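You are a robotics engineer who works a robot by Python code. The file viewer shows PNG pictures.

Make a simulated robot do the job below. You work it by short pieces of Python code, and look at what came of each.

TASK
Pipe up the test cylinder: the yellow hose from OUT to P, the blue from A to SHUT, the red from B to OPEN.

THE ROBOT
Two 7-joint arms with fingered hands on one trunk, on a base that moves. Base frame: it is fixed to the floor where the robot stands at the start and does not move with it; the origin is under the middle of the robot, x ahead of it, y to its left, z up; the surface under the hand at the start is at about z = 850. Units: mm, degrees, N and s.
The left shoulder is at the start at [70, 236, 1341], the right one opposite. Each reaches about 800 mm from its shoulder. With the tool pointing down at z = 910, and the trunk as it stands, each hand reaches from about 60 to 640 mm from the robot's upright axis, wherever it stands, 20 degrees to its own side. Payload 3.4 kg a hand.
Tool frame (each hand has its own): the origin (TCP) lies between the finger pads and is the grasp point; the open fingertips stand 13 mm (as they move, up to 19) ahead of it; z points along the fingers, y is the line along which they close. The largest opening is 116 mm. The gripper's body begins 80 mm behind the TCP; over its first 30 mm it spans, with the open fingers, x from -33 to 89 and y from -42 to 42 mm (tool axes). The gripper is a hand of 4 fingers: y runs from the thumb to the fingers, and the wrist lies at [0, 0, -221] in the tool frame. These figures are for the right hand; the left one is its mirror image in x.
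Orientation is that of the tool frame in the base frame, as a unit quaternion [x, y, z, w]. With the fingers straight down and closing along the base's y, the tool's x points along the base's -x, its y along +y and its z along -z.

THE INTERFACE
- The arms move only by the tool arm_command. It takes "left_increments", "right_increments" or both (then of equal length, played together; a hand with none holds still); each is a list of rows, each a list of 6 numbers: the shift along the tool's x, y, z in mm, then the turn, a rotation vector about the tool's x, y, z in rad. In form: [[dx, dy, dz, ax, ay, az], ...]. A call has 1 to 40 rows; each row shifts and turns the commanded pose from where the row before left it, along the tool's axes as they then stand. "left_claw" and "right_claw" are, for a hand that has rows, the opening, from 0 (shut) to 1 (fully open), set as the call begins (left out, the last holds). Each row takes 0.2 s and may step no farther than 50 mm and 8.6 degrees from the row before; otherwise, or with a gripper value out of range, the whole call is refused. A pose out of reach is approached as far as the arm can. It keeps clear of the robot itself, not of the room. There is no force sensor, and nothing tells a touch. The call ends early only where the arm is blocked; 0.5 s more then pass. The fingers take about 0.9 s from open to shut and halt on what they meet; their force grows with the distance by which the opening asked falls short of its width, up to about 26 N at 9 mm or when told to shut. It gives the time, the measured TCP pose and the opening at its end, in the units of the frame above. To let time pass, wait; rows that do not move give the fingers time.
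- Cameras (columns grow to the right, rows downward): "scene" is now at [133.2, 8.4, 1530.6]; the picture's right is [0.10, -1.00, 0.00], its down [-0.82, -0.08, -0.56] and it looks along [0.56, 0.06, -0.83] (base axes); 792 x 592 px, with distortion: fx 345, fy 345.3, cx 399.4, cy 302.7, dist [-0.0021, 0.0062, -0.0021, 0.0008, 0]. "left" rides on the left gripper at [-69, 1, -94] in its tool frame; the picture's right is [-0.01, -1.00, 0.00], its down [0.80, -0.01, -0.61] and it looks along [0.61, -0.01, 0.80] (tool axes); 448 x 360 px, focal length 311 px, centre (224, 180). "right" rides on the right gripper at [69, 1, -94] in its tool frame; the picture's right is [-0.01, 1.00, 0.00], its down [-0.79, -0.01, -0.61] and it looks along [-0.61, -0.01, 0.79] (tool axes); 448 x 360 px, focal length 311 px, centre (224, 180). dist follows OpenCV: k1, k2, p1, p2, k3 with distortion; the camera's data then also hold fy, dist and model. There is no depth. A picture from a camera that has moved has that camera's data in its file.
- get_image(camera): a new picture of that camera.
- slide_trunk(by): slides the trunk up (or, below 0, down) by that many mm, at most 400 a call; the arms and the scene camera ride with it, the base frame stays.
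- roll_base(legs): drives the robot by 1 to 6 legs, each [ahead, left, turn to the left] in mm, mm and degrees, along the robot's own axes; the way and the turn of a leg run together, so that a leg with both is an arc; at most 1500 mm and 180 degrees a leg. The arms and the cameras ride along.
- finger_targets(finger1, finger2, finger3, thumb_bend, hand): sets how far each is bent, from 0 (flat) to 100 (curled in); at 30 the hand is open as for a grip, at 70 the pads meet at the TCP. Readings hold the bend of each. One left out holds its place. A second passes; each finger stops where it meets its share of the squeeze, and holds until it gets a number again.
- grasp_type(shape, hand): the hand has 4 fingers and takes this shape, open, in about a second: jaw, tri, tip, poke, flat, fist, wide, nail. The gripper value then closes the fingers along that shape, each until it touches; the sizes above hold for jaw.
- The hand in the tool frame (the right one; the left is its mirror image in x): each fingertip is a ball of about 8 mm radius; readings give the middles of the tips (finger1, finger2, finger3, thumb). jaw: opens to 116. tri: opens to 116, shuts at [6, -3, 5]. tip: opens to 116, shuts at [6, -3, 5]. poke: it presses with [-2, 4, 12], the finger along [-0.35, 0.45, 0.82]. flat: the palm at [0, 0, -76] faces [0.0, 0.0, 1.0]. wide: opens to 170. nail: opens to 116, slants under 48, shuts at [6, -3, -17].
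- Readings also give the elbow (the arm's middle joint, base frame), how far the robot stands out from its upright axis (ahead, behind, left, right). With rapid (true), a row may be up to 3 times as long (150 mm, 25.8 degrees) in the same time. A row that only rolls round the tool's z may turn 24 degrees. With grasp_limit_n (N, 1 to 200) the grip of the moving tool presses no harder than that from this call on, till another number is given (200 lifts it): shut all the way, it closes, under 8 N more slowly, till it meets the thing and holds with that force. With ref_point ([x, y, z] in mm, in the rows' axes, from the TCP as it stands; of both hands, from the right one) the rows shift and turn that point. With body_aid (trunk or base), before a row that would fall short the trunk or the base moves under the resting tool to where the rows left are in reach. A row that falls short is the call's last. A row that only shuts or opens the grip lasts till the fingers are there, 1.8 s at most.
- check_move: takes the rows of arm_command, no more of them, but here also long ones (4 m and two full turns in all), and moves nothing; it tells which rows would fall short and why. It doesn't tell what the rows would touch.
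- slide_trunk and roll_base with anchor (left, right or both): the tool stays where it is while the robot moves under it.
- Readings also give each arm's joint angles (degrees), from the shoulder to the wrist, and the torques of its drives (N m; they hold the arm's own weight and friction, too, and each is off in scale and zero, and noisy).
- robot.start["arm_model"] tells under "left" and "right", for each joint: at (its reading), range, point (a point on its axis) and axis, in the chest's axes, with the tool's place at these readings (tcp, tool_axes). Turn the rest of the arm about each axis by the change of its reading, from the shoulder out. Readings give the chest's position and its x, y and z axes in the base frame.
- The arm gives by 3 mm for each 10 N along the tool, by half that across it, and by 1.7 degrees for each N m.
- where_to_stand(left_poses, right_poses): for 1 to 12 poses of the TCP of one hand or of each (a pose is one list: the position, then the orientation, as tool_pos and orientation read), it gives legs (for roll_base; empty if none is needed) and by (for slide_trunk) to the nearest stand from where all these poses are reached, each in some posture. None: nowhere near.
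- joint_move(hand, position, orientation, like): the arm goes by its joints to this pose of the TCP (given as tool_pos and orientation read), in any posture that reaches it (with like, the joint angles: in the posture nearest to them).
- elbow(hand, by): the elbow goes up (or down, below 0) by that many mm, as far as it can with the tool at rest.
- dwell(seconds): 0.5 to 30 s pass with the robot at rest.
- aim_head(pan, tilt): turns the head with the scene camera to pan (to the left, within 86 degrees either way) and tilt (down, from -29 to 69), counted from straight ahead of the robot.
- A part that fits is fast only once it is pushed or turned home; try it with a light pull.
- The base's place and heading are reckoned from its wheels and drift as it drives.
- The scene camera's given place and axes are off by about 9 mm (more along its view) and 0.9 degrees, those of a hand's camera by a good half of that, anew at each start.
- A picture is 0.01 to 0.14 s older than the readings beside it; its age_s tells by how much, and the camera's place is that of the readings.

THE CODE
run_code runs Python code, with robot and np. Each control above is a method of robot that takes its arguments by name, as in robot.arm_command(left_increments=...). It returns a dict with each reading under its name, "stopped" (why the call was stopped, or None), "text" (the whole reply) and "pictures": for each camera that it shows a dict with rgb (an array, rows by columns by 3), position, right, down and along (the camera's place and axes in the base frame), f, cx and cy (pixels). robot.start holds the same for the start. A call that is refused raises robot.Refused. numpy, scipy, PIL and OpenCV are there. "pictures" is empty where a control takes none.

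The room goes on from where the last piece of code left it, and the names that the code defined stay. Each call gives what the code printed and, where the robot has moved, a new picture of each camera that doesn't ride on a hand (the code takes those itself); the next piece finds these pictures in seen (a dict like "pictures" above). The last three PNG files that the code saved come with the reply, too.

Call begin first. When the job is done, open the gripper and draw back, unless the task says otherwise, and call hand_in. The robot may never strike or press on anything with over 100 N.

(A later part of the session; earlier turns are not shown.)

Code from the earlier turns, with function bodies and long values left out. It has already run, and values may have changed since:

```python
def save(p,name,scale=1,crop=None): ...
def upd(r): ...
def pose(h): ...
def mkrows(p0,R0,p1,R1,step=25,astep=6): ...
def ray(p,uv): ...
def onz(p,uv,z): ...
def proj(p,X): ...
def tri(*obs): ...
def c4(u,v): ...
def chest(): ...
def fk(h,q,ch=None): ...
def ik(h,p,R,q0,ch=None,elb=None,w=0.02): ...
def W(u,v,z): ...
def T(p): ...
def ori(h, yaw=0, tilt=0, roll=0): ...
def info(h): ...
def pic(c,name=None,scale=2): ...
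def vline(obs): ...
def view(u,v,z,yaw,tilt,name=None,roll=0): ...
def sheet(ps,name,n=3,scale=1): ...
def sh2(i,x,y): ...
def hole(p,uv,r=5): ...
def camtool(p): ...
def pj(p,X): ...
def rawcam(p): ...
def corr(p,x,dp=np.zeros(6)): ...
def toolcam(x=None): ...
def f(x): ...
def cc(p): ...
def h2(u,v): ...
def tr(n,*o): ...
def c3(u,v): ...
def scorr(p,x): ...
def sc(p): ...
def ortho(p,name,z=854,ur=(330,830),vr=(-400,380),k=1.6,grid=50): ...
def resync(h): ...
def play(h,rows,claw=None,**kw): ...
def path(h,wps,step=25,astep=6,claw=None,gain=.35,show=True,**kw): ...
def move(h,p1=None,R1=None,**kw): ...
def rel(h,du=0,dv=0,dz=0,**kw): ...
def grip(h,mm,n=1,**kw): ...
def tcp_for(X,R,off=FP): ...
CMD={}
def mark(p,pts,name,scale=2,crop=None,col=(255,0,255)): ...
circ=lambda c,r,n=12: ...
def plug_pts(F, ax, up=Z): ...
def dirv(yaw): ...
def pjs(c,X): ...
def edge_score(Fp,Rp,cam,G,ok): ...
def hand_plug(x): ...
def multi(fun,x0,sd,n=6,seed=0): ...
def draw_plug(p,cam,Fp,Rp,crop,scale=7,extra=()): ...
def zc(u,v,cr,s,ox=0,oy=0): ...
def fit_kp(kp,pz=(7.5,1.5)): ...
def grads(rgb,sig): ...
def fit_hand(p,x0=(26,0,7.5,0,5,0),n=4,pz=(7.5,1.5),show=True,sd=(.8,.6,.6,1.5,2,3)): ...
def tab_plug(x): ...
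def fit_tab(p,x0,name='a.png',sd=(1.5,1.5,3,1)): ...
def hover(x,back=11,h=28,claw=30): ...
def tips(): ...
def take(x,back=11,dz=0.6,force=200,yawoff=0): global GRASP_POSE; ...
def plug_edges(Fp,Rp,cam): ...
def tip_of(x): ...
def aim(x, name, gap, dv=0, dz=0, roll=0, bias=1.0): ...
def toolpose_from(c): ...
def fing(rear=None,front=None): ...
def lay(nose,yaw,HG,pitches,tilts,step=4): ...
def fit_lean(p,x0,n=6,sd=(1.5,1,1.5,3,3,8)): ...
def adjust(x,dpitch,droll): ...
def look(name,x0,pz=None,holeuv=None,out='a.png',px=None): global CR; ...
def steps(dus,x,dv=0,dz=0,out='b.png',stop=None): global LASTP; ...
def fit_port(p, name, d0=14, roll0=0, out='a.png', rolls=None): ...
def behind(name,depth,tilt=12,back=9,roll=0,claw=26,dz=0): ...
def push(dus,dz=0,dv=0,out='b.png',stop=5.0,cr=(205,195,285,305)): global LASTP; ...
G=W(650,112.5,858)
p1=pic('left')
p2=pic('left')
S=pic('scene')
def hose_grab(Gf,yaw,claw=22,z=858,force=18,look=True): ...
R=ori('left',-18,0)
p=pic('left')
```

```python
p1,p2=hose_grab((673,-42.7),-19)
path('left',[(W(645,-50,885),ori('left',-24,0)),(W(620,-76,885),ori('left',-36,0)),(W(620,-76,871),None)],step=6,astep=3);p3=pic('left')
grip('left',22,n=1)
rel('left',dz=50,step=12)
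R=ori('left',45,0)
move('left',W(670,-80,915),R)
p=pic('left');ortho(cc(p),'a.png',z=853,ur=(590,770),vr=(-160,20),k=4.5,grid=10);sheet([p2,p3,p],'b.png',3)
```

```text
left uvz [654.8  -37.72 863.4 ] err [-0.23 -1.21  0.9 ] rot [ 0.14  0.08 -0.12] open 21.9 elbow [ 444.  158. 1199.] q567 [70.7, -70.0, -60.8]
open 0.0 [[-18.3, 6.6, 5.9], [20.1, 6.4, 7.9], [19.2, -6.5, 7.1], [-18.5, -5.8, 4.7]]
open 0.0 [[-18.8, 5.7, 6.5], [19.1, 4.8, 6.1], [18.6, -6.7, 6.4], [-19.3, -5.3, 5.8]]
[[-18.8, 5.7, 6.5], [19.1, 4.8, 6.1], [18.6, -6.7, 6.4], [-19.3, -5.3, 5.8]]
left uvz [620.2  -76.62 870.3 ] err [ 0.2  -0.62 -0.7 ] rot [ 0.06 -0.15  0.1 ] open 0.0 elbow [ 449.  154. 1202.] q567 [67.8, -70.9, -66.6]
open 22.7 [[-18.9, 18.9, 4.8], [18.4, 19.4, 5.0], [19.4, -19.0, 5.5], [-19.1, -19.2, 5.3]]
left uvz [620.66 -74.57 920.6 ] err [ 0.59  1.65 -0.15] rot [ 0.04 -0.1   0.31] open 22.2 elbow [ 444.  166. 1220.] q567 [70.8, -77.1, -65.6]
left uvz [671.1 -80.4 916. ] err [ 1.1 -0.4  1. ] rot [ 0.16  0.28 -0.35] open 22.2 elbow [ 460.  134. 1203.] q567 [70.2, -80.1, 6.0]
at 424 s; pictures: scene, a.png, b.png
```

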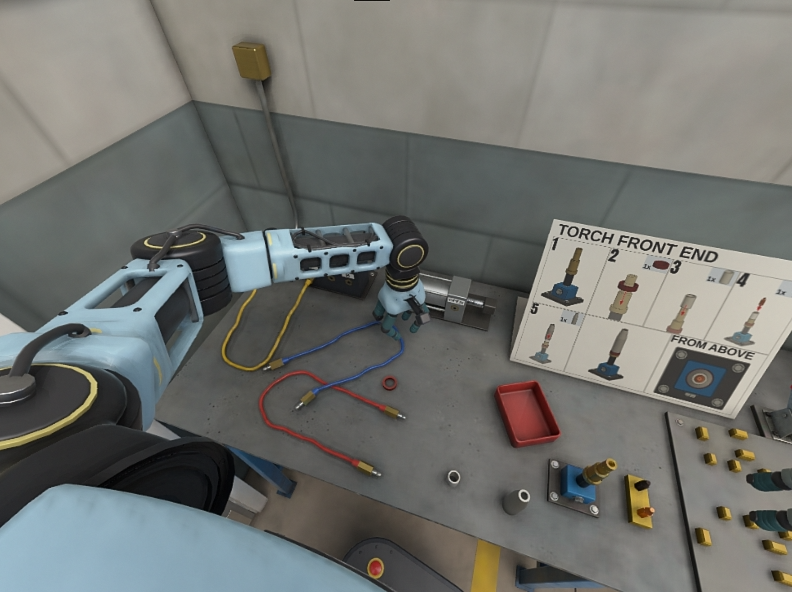

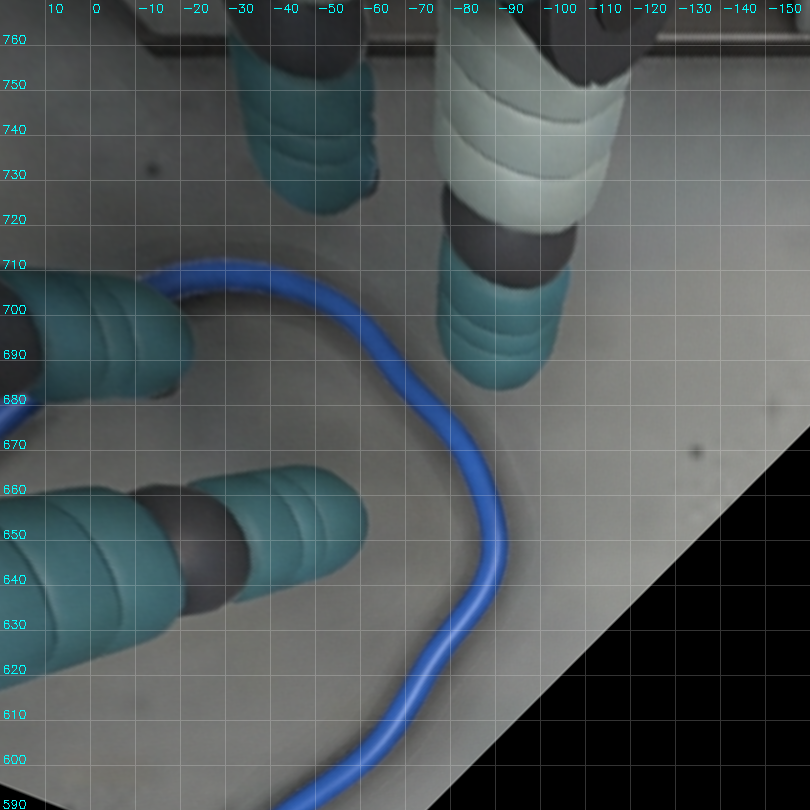

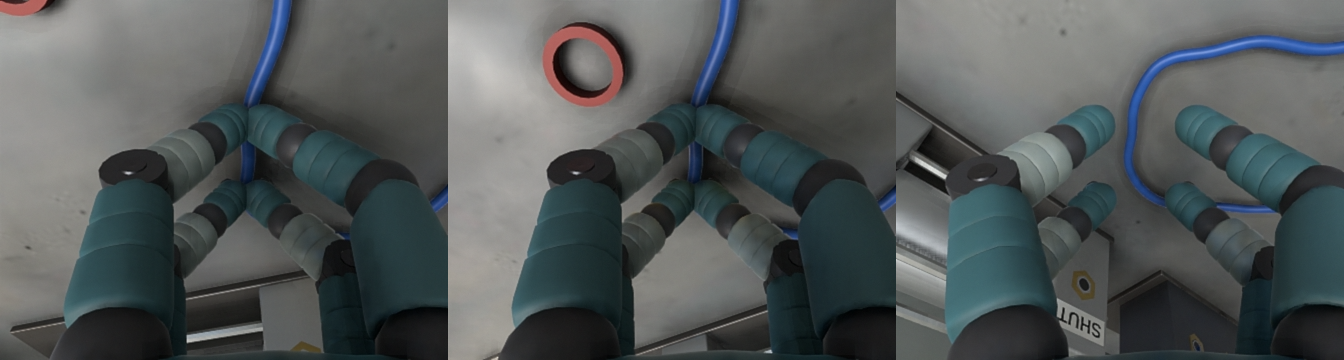

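```python
upd(robot.slide_trunk(by=60));resync('left');resync('right');info('left')
def arc(top,mid,yaw,rad=245,n=5,rev=False):
    top=np.array(top,float);mid=np.array(mid,float);w=[]
    for a in np.radians(np.linspace(0,90,n+1)[1:]):
        q=mid+(top-mid)*np.cos(a);w.append((W(q[0],q[1],868+rad*np.sin(a)),ori('left',yaw,0)))
    return w[::-1] if rev else w
w1=arc((683.5,-72),(517,102),38)+[(W(525,85,1195),ori('left',38,0))]
w2=[(W(560,60,1195),ori('left',-30,0)),(W(600,45,1195),ori('left',-96,0)),(W(660,40,1185),ori('left',-96,0))]
w3=arc((420,40),(660,40),-96,rev=True)+[(W(420,40,878),ori('left',-96,0))]
def chk(h,wps,start=None):
    p0,R0=start or CMD[h];rows=[]
    for p1,R1 in wps: rows+=mkrows(p0,R0,p1,R1,400,45);p0,R0=p1,R1
    print(len(rows),robot.check_move(**{h+'_increments':rows})['text'])
chk('left',[(W(683.5,-72,862),ori('left',38,0))]+w1+w2+w3)
```

```text
left q [61.1, 46.5, -77.9, 86.1, 71.0, -79.7, 6.2] elbow(uvz) [ 462.39  134.01 1262.5 ] tcp(uvz) [670.97 -80.06 976.7 ]
18 every row is in reach
left fingertips at the last pose, as now bent (base frame): [[380.0, 146.0, 870.0], [384.0, 108.0, 871.0], [422.0, 113.0, 870.0], [417.0, 150.0, 870.0]]
at 425 s; pictures: scene
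```

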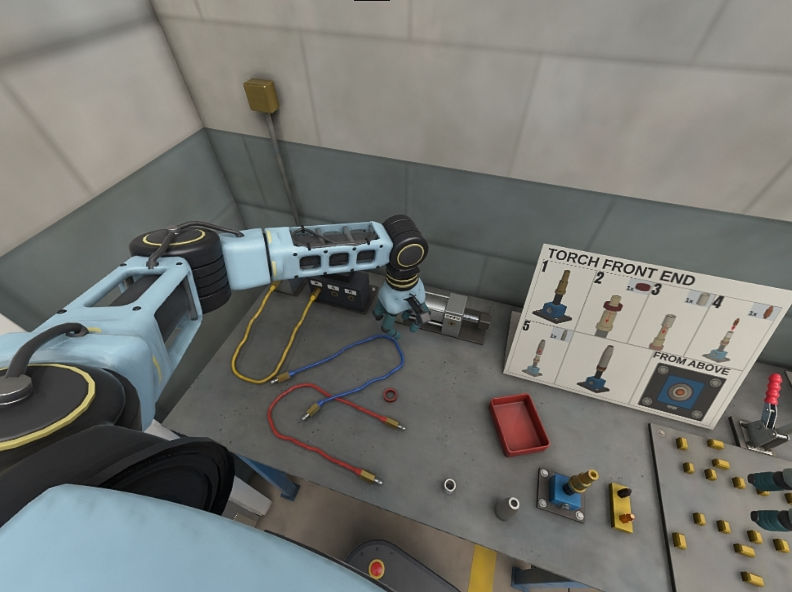

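```python
R=ori('left',38,0)
move('left',tcp_for(W(698,-60.5,895),R),R,step=15)
p1,p2=hose_grab((698,-60.5),38,z=857.3,force=200)
rel('left',dz=20,du=-3,dv=3,step=5);print(tips());p3=pic('left')
sheet([mark(p,[],None,3,(170,70,320,270)) for p in(p1,p2,p3)],'a.png',3)
```

```text
left uvz [683.56 -73.24 897.9 ] err [ 0.53 -1.04 -1.6 ] rot [-0.06 -0.25  0.5 ] open 22.2 elbow [ 461.  111. 1236.] q567 [68.1, -70.1, -6.1]
left uvz [682.02 -70.95 863.9 ] err [-1.01  1.25  2.1 ] rot [ 0.05 -0.22  0.35] open 22.3 elbow [ 461.   93. 1221.] q567 [68.2, -65.2, -9.0]
open 5.4 [[-19.2, 11.0, 5.0], [18.6, 10.8, 4.2], [18.3, -10.0, 5.0], [-19.4, -9.4, 4.7]]
open 0.0 [[-19.5, 7.2, 5.3], [19.5, 8.5, 5.5], [18.7, -4.0, 5.9], [-19.1, -4.5, 4.5]]
[[-19.5, 7.2, 5.3], [19.5, 8.5, 5.5], [18.7, -4.0, 5.9], [-19.1, -4.5, 4.5]]
left uvz [679.96 -68.24 892.6 ] err [-0.07  0.96 -1.2 ] rot [ 0.1  -0.45  0.35] open 0.0 elbow [ 461.  111. 1234.] q567 [68.1, -68.8, -6.4]
[[-19.5, 7.2, 5.3], [19.5, 8.5, 5.5], [18.7, -4.0, 5.9], [-19.1, -4.5, 4.5]]
at 434 s; pictures: scene, a.png
```

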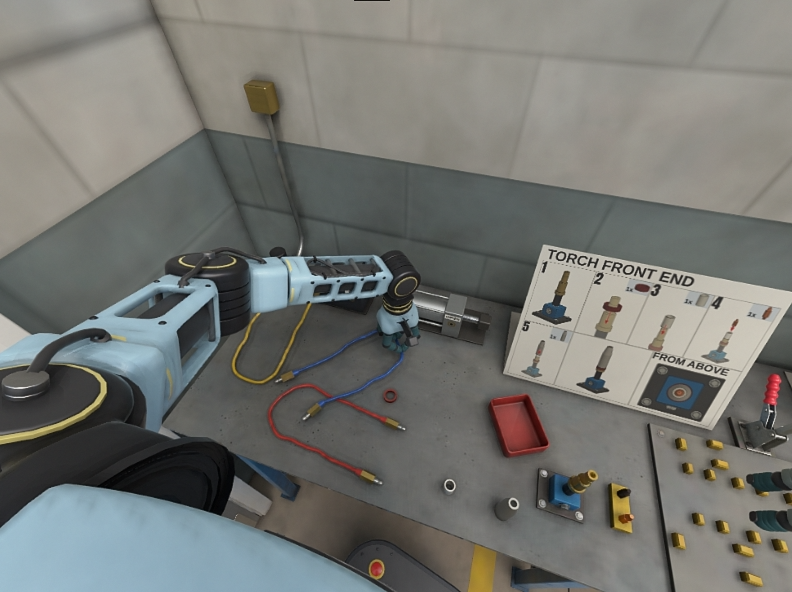

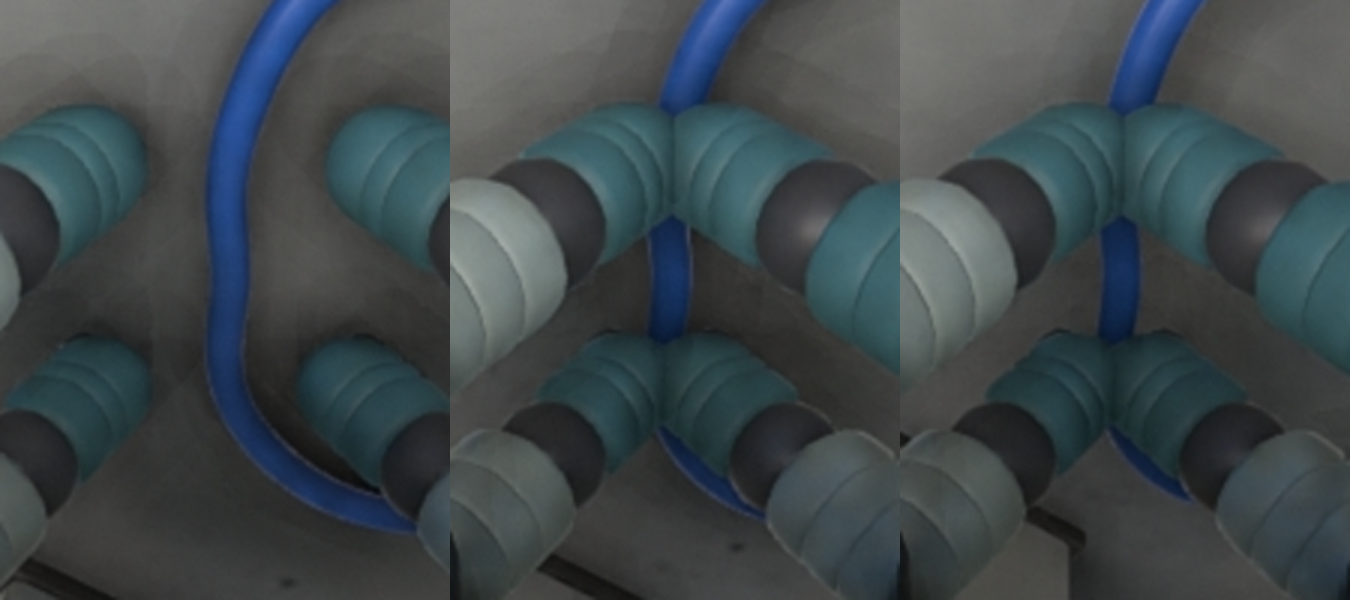

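```python
path('left',w1[:5],step=9,astep=3);print(tips())
p=pic('left');S=pic('scene');save(p,'b.png',1.5);save(S,'a.png',3,(200,200,520,480))
```

```text
left uvz [ 514.31  102.24 1111.  ] err [-2.69  0.24 -2.  ] rot [-0.09 -0.14  0.24] open 0.0 elbow [ 266.  272. 1386.] q567 [89.9, -79.3, -11.8]
[[-19.5, 7.2, 5.3], [19.5, 8.5, 5.5], [19.4, -4.3, 5.6], [-19.3, -3.2, 4.9]]
at 443 s; pictures: scene, b.png, a.png
```

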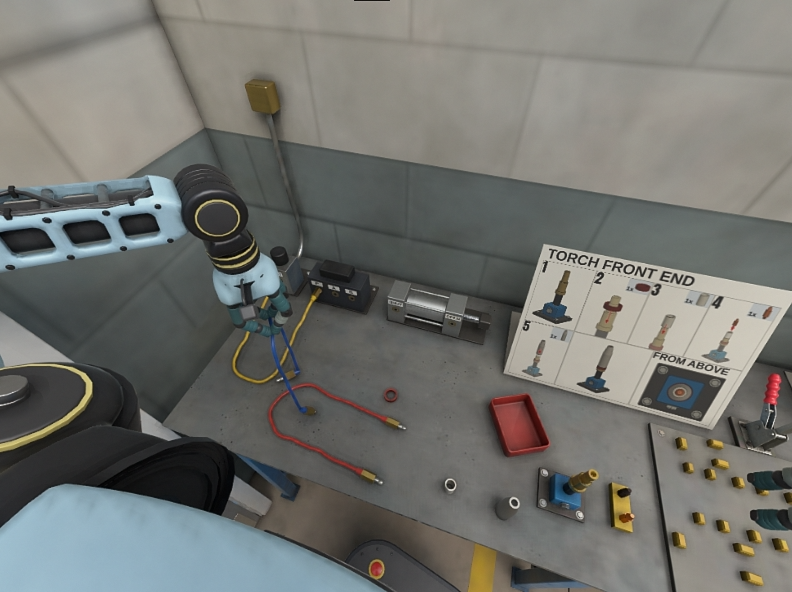

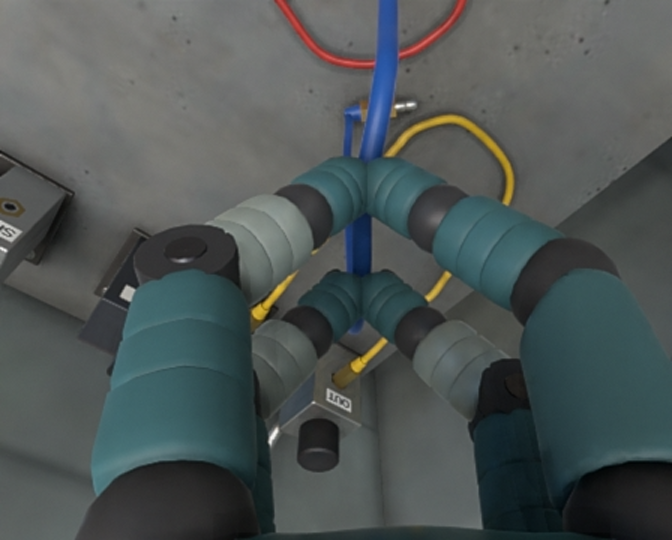

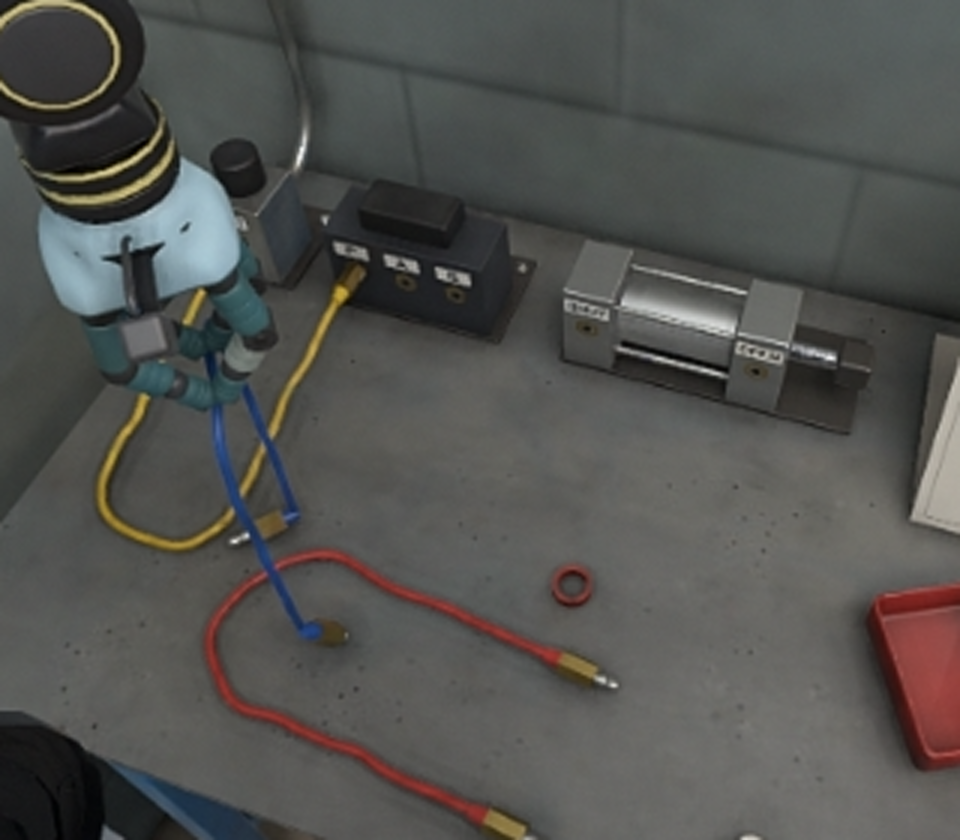

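```python
move('left',W(525,85,1185),ori('left',38,0),step=6);upd(robot.dwell(seconds=1.5));print(tips())
S1_=pic('scene')
path('left',[(W(560,60,1185),ori('left',-30,0)),(W(610,45,1185),ori('left',-96,0))],step=5,astep=3);upd(robot.dwell(seconds=2));print(tips())
p=pic('left');S=pic('scene');save(p,'b.png',1.5);save(np.hstack([mark(q,[],None,3,(220,220,440,460)) for q in(S1_,S)]),'a.png')
```

```text
left uvz [ 524.22   86.5  1183.5 ] err [-0.78  1.5  -1.5 ] rot [-0.11 -0.03  0.24] open 0.0 elbow [ 279.  269. 1386.] q567 [98.5, -93.2, -9.0]
[[-19.5, 7.2, 5.3], [19.5, 8.5, 5.5], [19.4, -4.3, 5.6], [-19.3, -3.2, 4.9]]
left uvz [ 608.44   44.24 1184.3 ] err [-1.56 -0.76 -0.7 ] rot [ 0.11 -0.35 -0.01] open 0.0 elbow [ 380.  238. 1341.] q567 [88.9, -101.9, -139.9]
[[-19.5, 7.2, 5.3], [19.5, 8.5, 5.5], [19.0, -3.8, 5.7], [-19.3, -3.2, 4.9]]
at 460 s; pictures: scene, b.png, a.png
```

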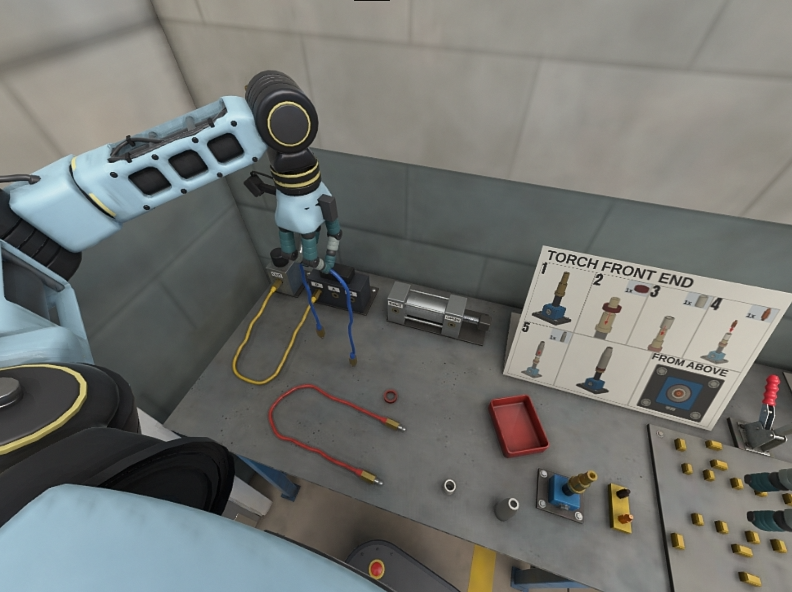

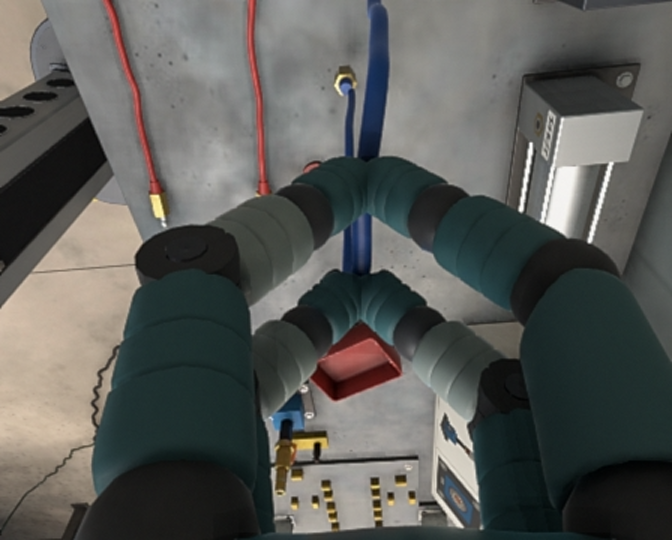

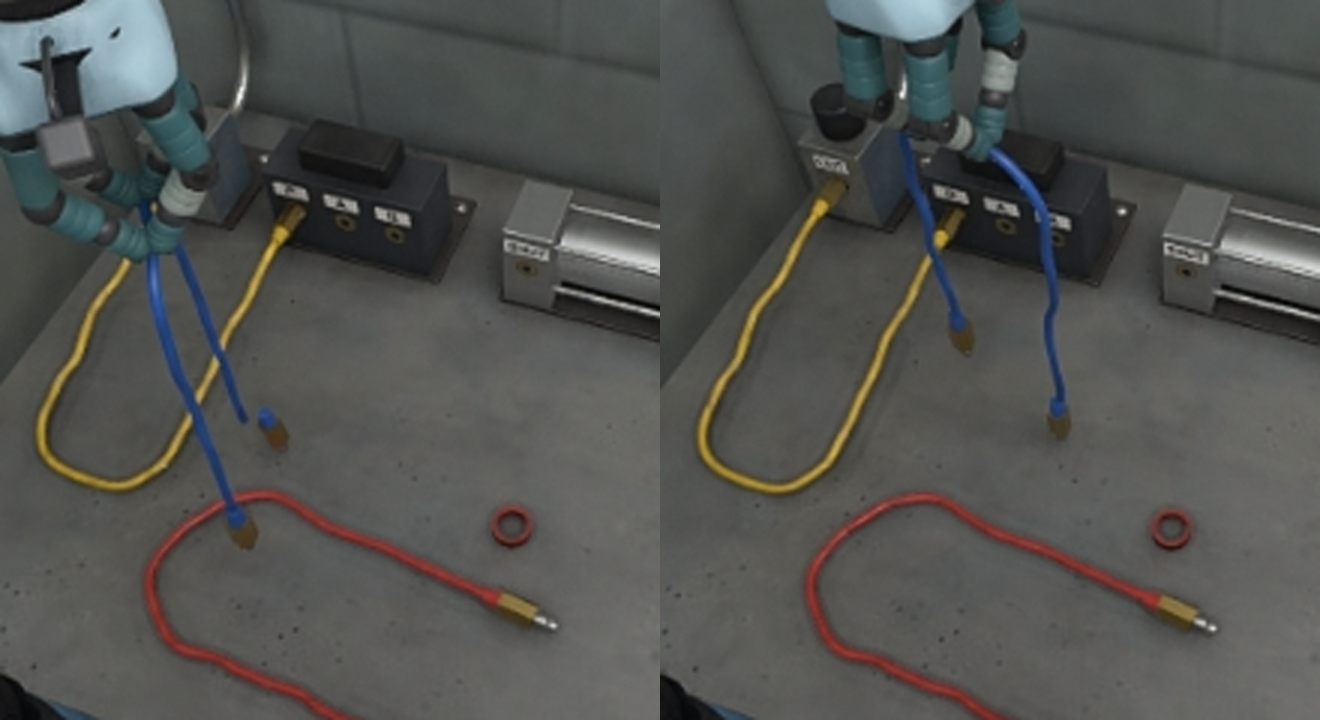

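```python
Rm=ori('left',-92,0)
move('left',W(700,42,1185),Rm,step=5,astep=2);upd(robot.dwell(seconds=3))
S1_=pic('scene')
w=[(W(700,42,1158),Rm)]
for a in np.radians([80,68,55,42,30,18,8]):
    w.append((W(700-292*np.cos(a),42,864+290*np.sin(a)),Rm))
path('left',w[:4],step=7);S2_=pic('scene')
path('left',w[4:]+[(W(408,42,878),Rm)],step=8);S3_=pic('scene');print(tips())
save(np.hstack([mark(q,[],None,2,(220,220,440,480)) for q in(S1_,S2_,S3_)]),'a.png')
```

```text
left uvz [ 700.22   41.38 1186.2 ] err [ 0.22 -0.62  1.2 ] rot [-0.2  -0.3  -0.03] open 0.0 elbow [ 440.  187. 1329.] q567 [79.4, -106.0, -147.1]
left uvz [ 534.83   43.56 1101.2 ] err [ 2.31  1.56 -0.35] rot [ 0.11  0.23 -0.12] open 0.0 elbow [ 325.  265. 1360.] q567 [85.0, -83.3, -130.1]
left uvz [408.73  40.04 877.1 ] err [ 0.73 -1.96 -0.9 ] rot [ 0.11  0.23 -0.12] open 0.0 elbow [ 327.  254. 1303.] q567 [39.6, -52.6, -108.0]
[[-19.5, 7.2, 5.3], [18.5, 8.2, 6.1], [19.0, -3.8, 5.7], [-19.3, -3.2, 4.9]]
at 486 s; pictures: scene, a.png
```

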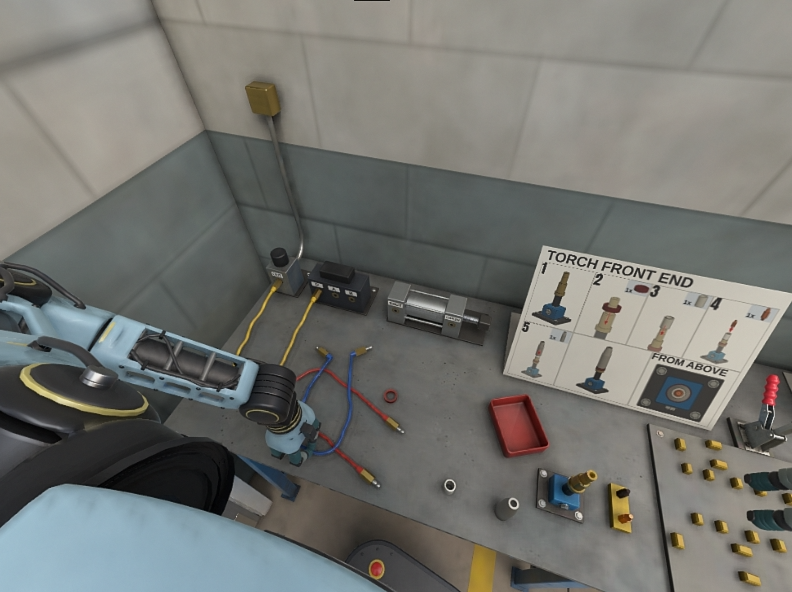

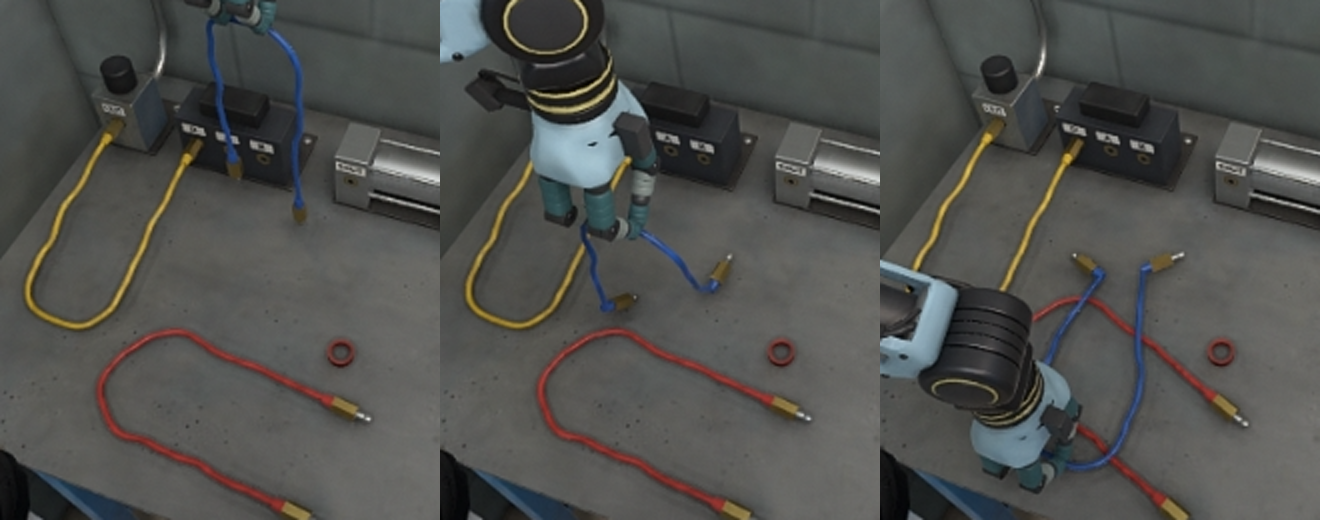

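```python
move('left',W(470,42,880),Rm,step=6);S1_=pic('scene');p1=pic('left')
grip('left',20,n=2);p2=pic('left')
grip('left',34,n=1)
rel('left',dz=100,step=10)
path('left',[(W(560,120,1040),ori('left',-30,5)),(W(640,270,1080),ori('left',0,10))])
S=pic('scene');ortho(sc(S),'a.png');sheet([p1,p2],'b.png',2,1.4)
```

```text
left uvz [469.26  42.21 880.2 ] err [-0.74  0.21  0.2 ] rot [ 0.23 -0.11 -0.19] open 0.0 elbow [ 347.  244. 1294.] q567 [50.8, -54.5, -117.5]
open 19.8 [[-19.5, 17.9, 5.0], [18.8, 18.0, 5.2], [18.8, -17.6, 5.4], [-18.6, -17.8, 4.7]]
open 33.6 [[-19.5, 25.7, 4.9], [18.9, 25.1, 5.3], [18.9, -24.6, 4.7], [-18.9, -25.1, 4.3]]
left uvz [469.7   43.75 980.2 ] err [-0.04  1.67  0.13] rot [ 0.15 -0.07  0.04] open 33.6 elbow [ 320.  264. 1349.] q567 [62.1, -63.3, -120.2]
left uvz [ 641.96  269.75 1079.1 ] err [ 1.96 -0.25 -0.9 ] rot [-0.16 -0.03 -0.26] open 33.6 elbow [ 303.  266. 1375.] q567 [93.8, -64.9, -84.9]
at 497 s; pictures: scene, a.png, b.png
```

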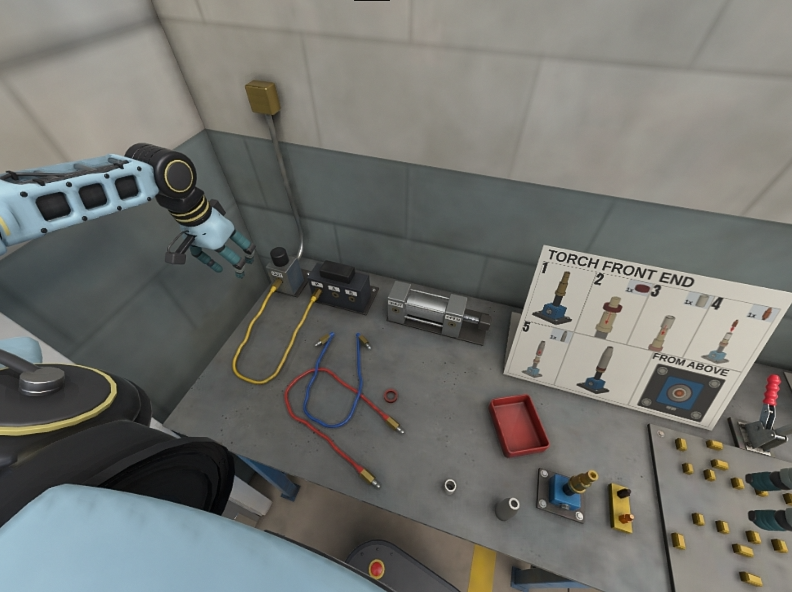

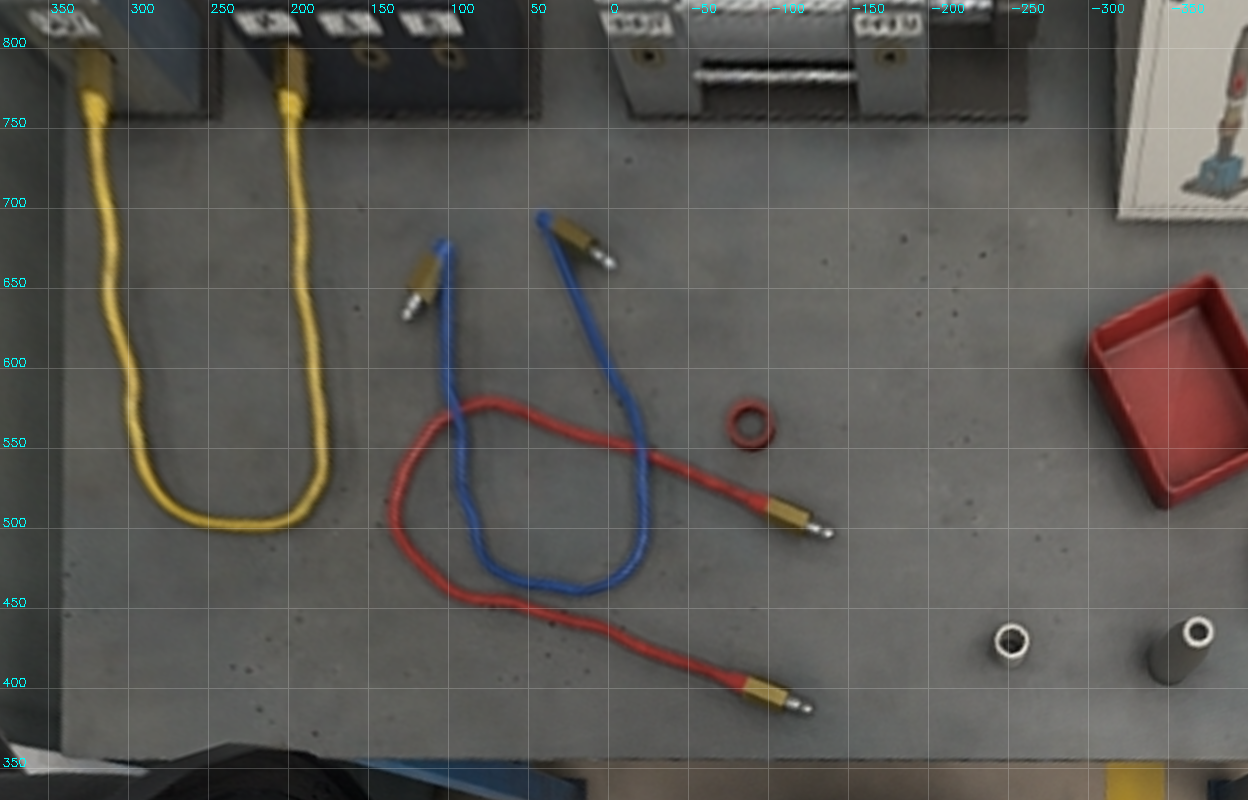

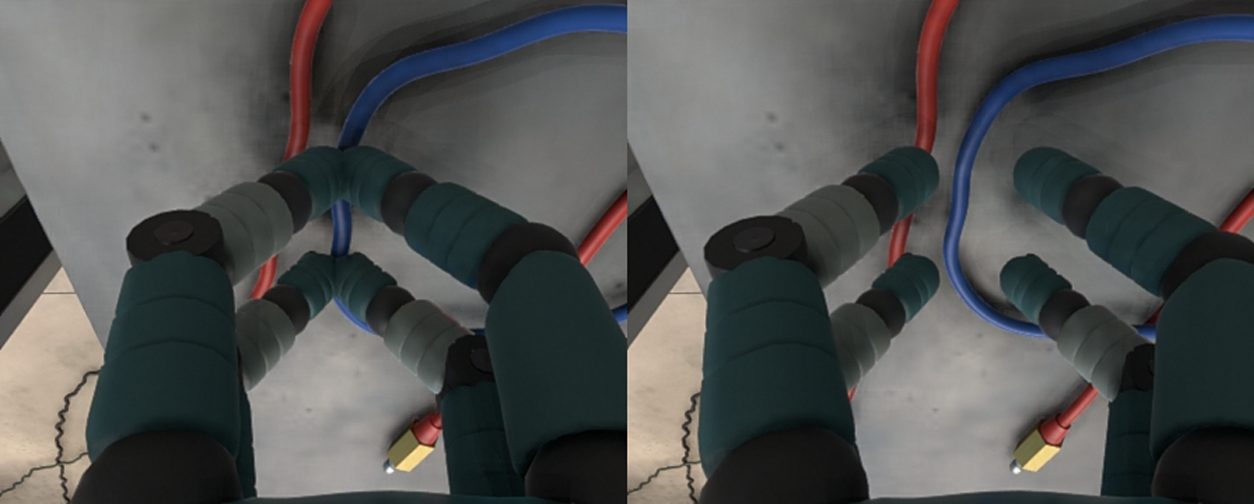

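```python
upd(robot.slide_trunk(by=-60));resync('left');resync('right')
R=ori('left',5,0)
path('left',[(W(620,130,1000),R),(tcp_for(W(625,101,895),R),R)],claw=20/116)
p=pic('left');ortho(cc(p),'a.png',z=855,ur=(540,720),vr=(10,190),k=4.5,grid=10);save(p,'b.png',2)
```

```text
left uvz [606.4  98.9 900. ] err [ 0.33 -0.44  0.5 ] rot [0.   0.   0.03] open 19.5 elbow [ 365.  240. 1245.] q567 [75.1, -67.0, -48.9]
at 502 s; pictures: scene, a.png, b.png
```

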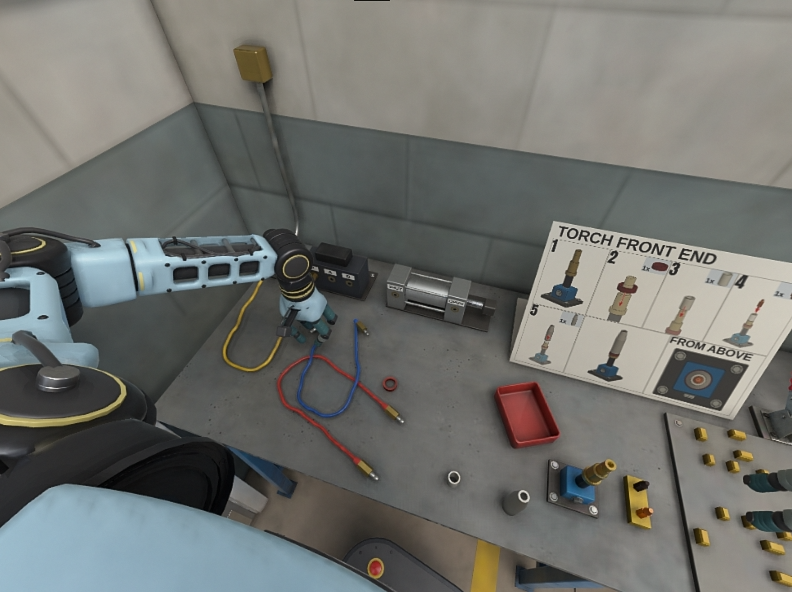

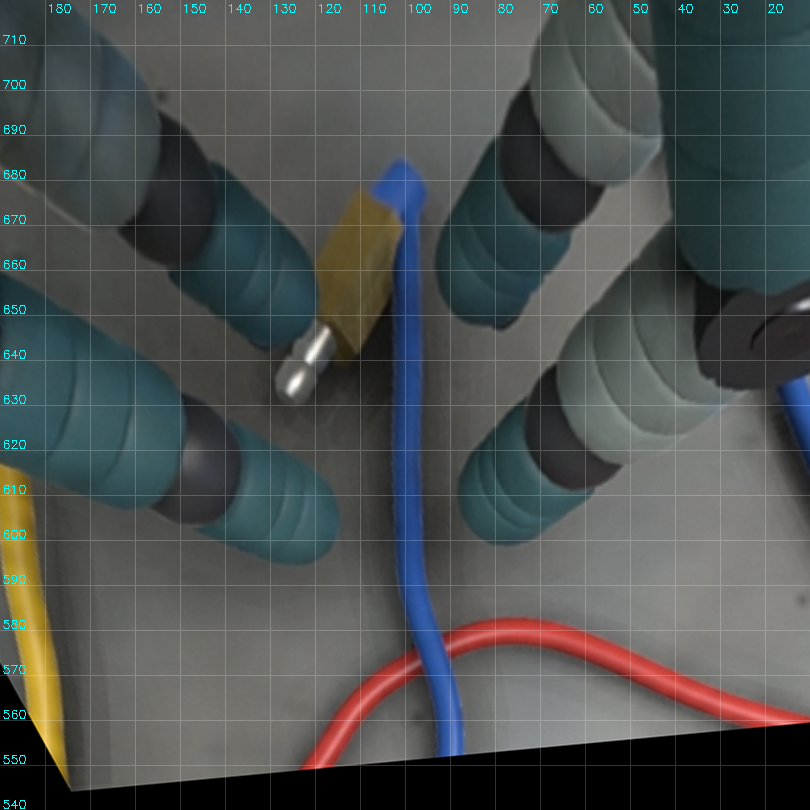

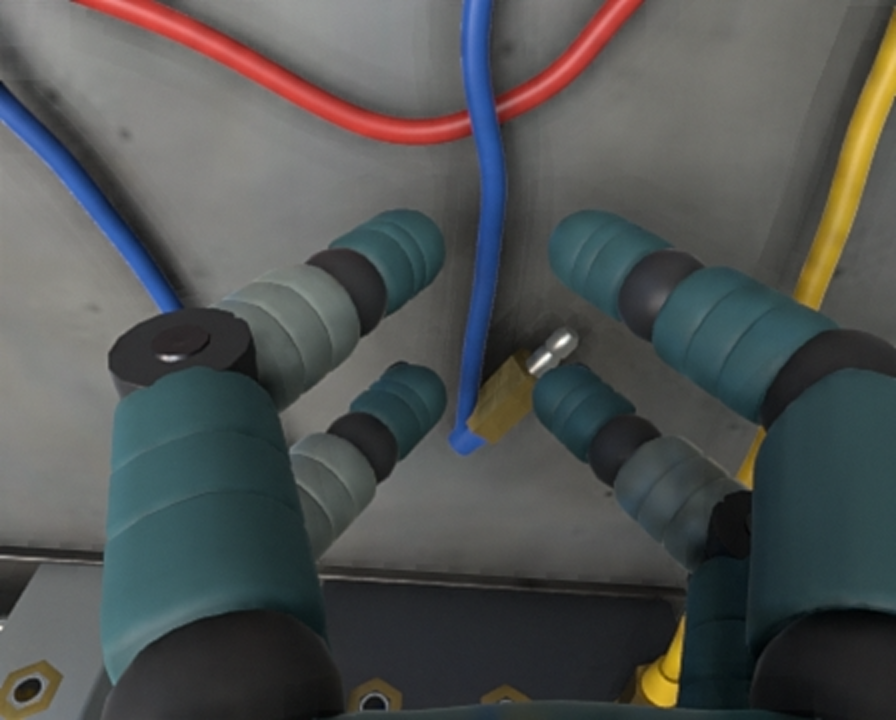

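```python
R=ori('left',6,-10);G=W(616,99.5,858.3)
move('left',tcp_for(G+[0,0,10],R),R,step=8,astep=3,gain=0);move('left',tcp_for(G,R),R,step=2,gain=0);p1=pic('left')
grip('left',0,n=1,grasp_limit_n=10);grip('left',0,n=3,grasp_limit_n=18)
rel('left',dz=14,step=3,show=False);print(tips());p2=pic('left')
R=ori('left',0,0)
move('left',tcp_for(W(630,100,950),R),R,step=6,astep=3);upd(robot.dwell(seconds=2));p3=pic('left');print(tips())
sheet([p1,p2,p3],'a.png',3)
S=pic('scene');save(S,'b.png',5,(250,260,420,430))
```

```text
left uvz [598.    97.08 875.9 ] err [-0.17 -0.54 -0.13] rot [-0.21 -0.22  0.27] open 19.5 elbow [ 386.  220. 1230.] q567 [81.9, -73.1, -54.4]
left uvz [598.8   97.93 867.2 ] err [0.64 0.3  1.17] rot [-0.08 -0.34  0.49] open 19.8 elbow [ 387.  216. 1224.] q567 [81.3, -72.1, -54.7]
open 0.0 [[-19.2, 7.6, 6.8], [19.3, 10.2, 6.4], [18.7, -10.1, 5.5], [-19.4, -6.7, 5.7]]
open 0.0 [[-18.5, 5.7, 5.9], [19.8, 9.8, 6.3], [19.2, -9.0, 6.7], [-19.7, -5.1, 5.0]]
[[-18.4, 6.4, 6.1], [19.3, 9.9, 5.3], [19.2, -9.0, 6.7], [-19.3, -4.6, 6.4]]
left uvz [609.6  100.85 955.4 ] err [-1.4   0.85  0.9 ] rot [-0.14 -0.22  0.28] open 0.0 elbow [ 356.  247. 1268.] q567 [79.5, -73.5, -54.0]
[[-18.4, 6.4, 6.1], [19.3, 9.9, 5.3], [19.2, -9.0, 6.7], [-19.3, -4.6, 6.4]]
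at 513 s; pictures: scene, a.png, b.png
```

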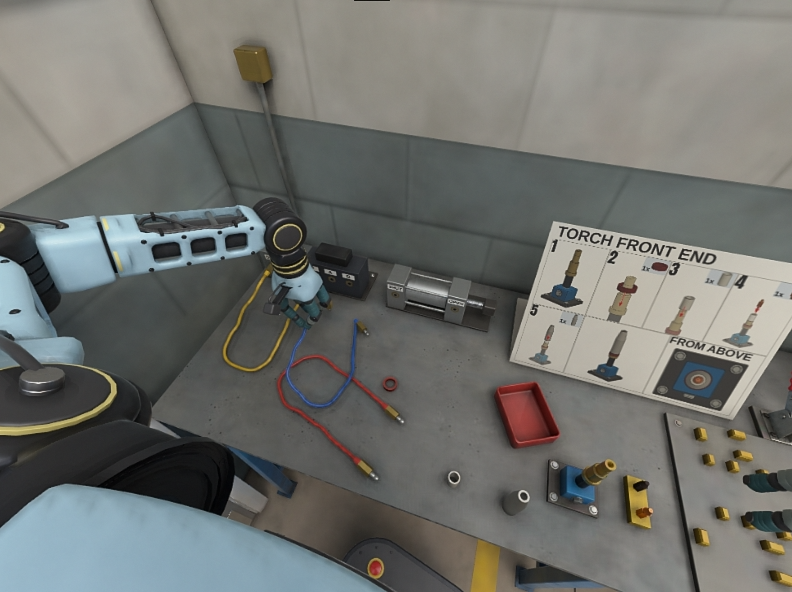

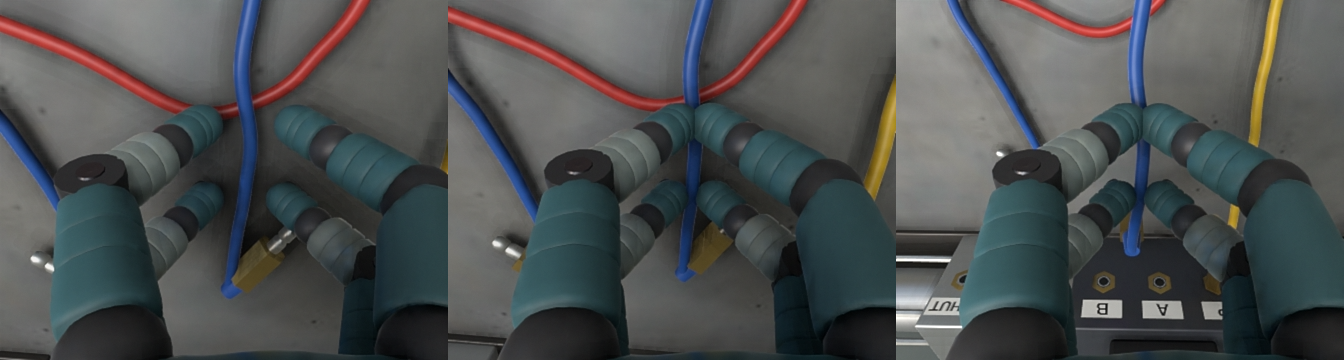

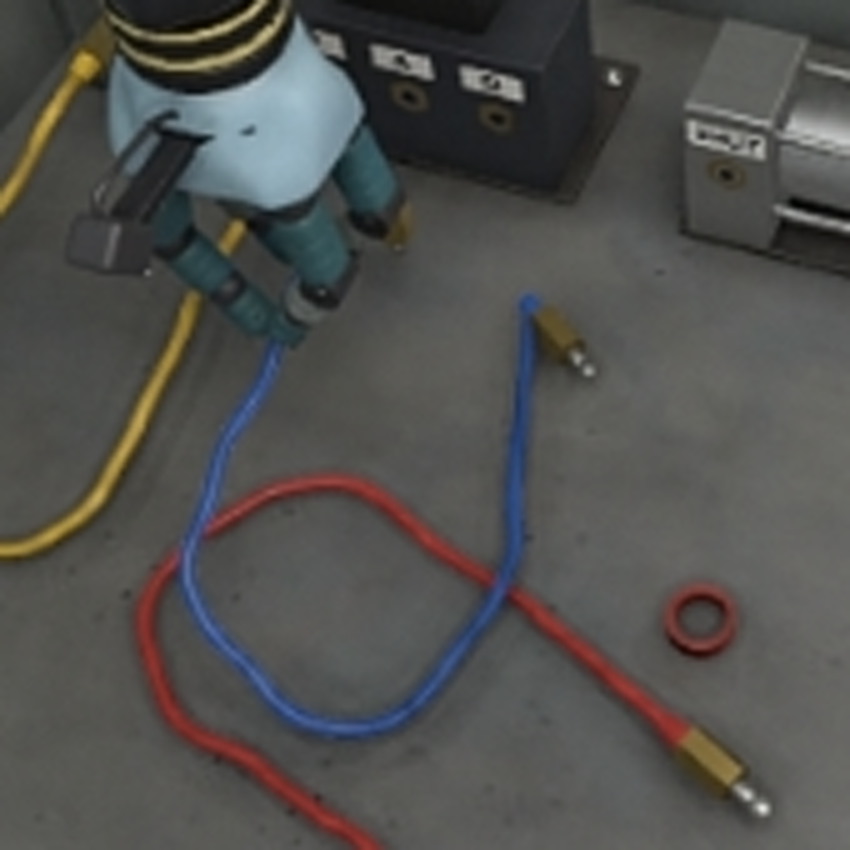

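```python
move('left',tcp_for(W(655,100,950),R),R,step=5);upd(robot.dwell(seconds=1.5))
R2=ori('left',0,-8)
path('left',[(tcp_for(W(*q),RR),RR) for q,RR in(((655,100,926),R),((645,100,917),R),((628,100,900),R),((612,100,880),R2),((600,100,862),R2))],step=5,astep=2,gain=0)
p1=pic('left')
grip('left',22,n=1)
rel('left',dz=30,step=8)
move('left',tcp_for(W(660,100,895),R),R,claw=30/116)
p=pic('left');ortho(cc(p),'a.png',z=857,ur=(600,750),vr=(30,180),k=5,grid=10);sheet([p1,p],'b.png',2,1.4)
```

```text
left uvz [636.19  99.73 953.6 ] err [ 0.19 -0.27 -0.9 ] rot [-0.13 -0.1   0.28] open 0.0 elbow [ 377.  238. 1255.] q567 [79.1, -75.8, -56.6]
left uvz [582.31  98.84 870.8 ] err [ 0.5  -1.16  1.7 ] rot [0.2  0.06 0.07] open 0.0 elbow [ 376.  228. 1231.] q567 [78.4, -70.5, -57.1]
open 22.4 [[-18.7, 18.9, 5.2], [19.0, 20.3, 5.4], [18.9, -19.9, 5.6], [-19.7, -18.9, 4.5]]
left uvz [581.7   98.88 899.5 ] err [-0.11 -1.12  0.4 ] rot [ 0.19 -0.06  0.07] open 22.4 elbow [ 369.  234. 1243.] q567 [79.8, -73.7, -56.1]
left uvz [643.31  98.55 900.4 ] err [ 2.31 -1.45  0.9 ] rot [-0.11  0.01  0.16] open 29.5 elbow [ 384.  223. 1237.] q567 [76.9, -69.4, -58.1]
at 525 s; pictures: scene, a.png, b.png
```

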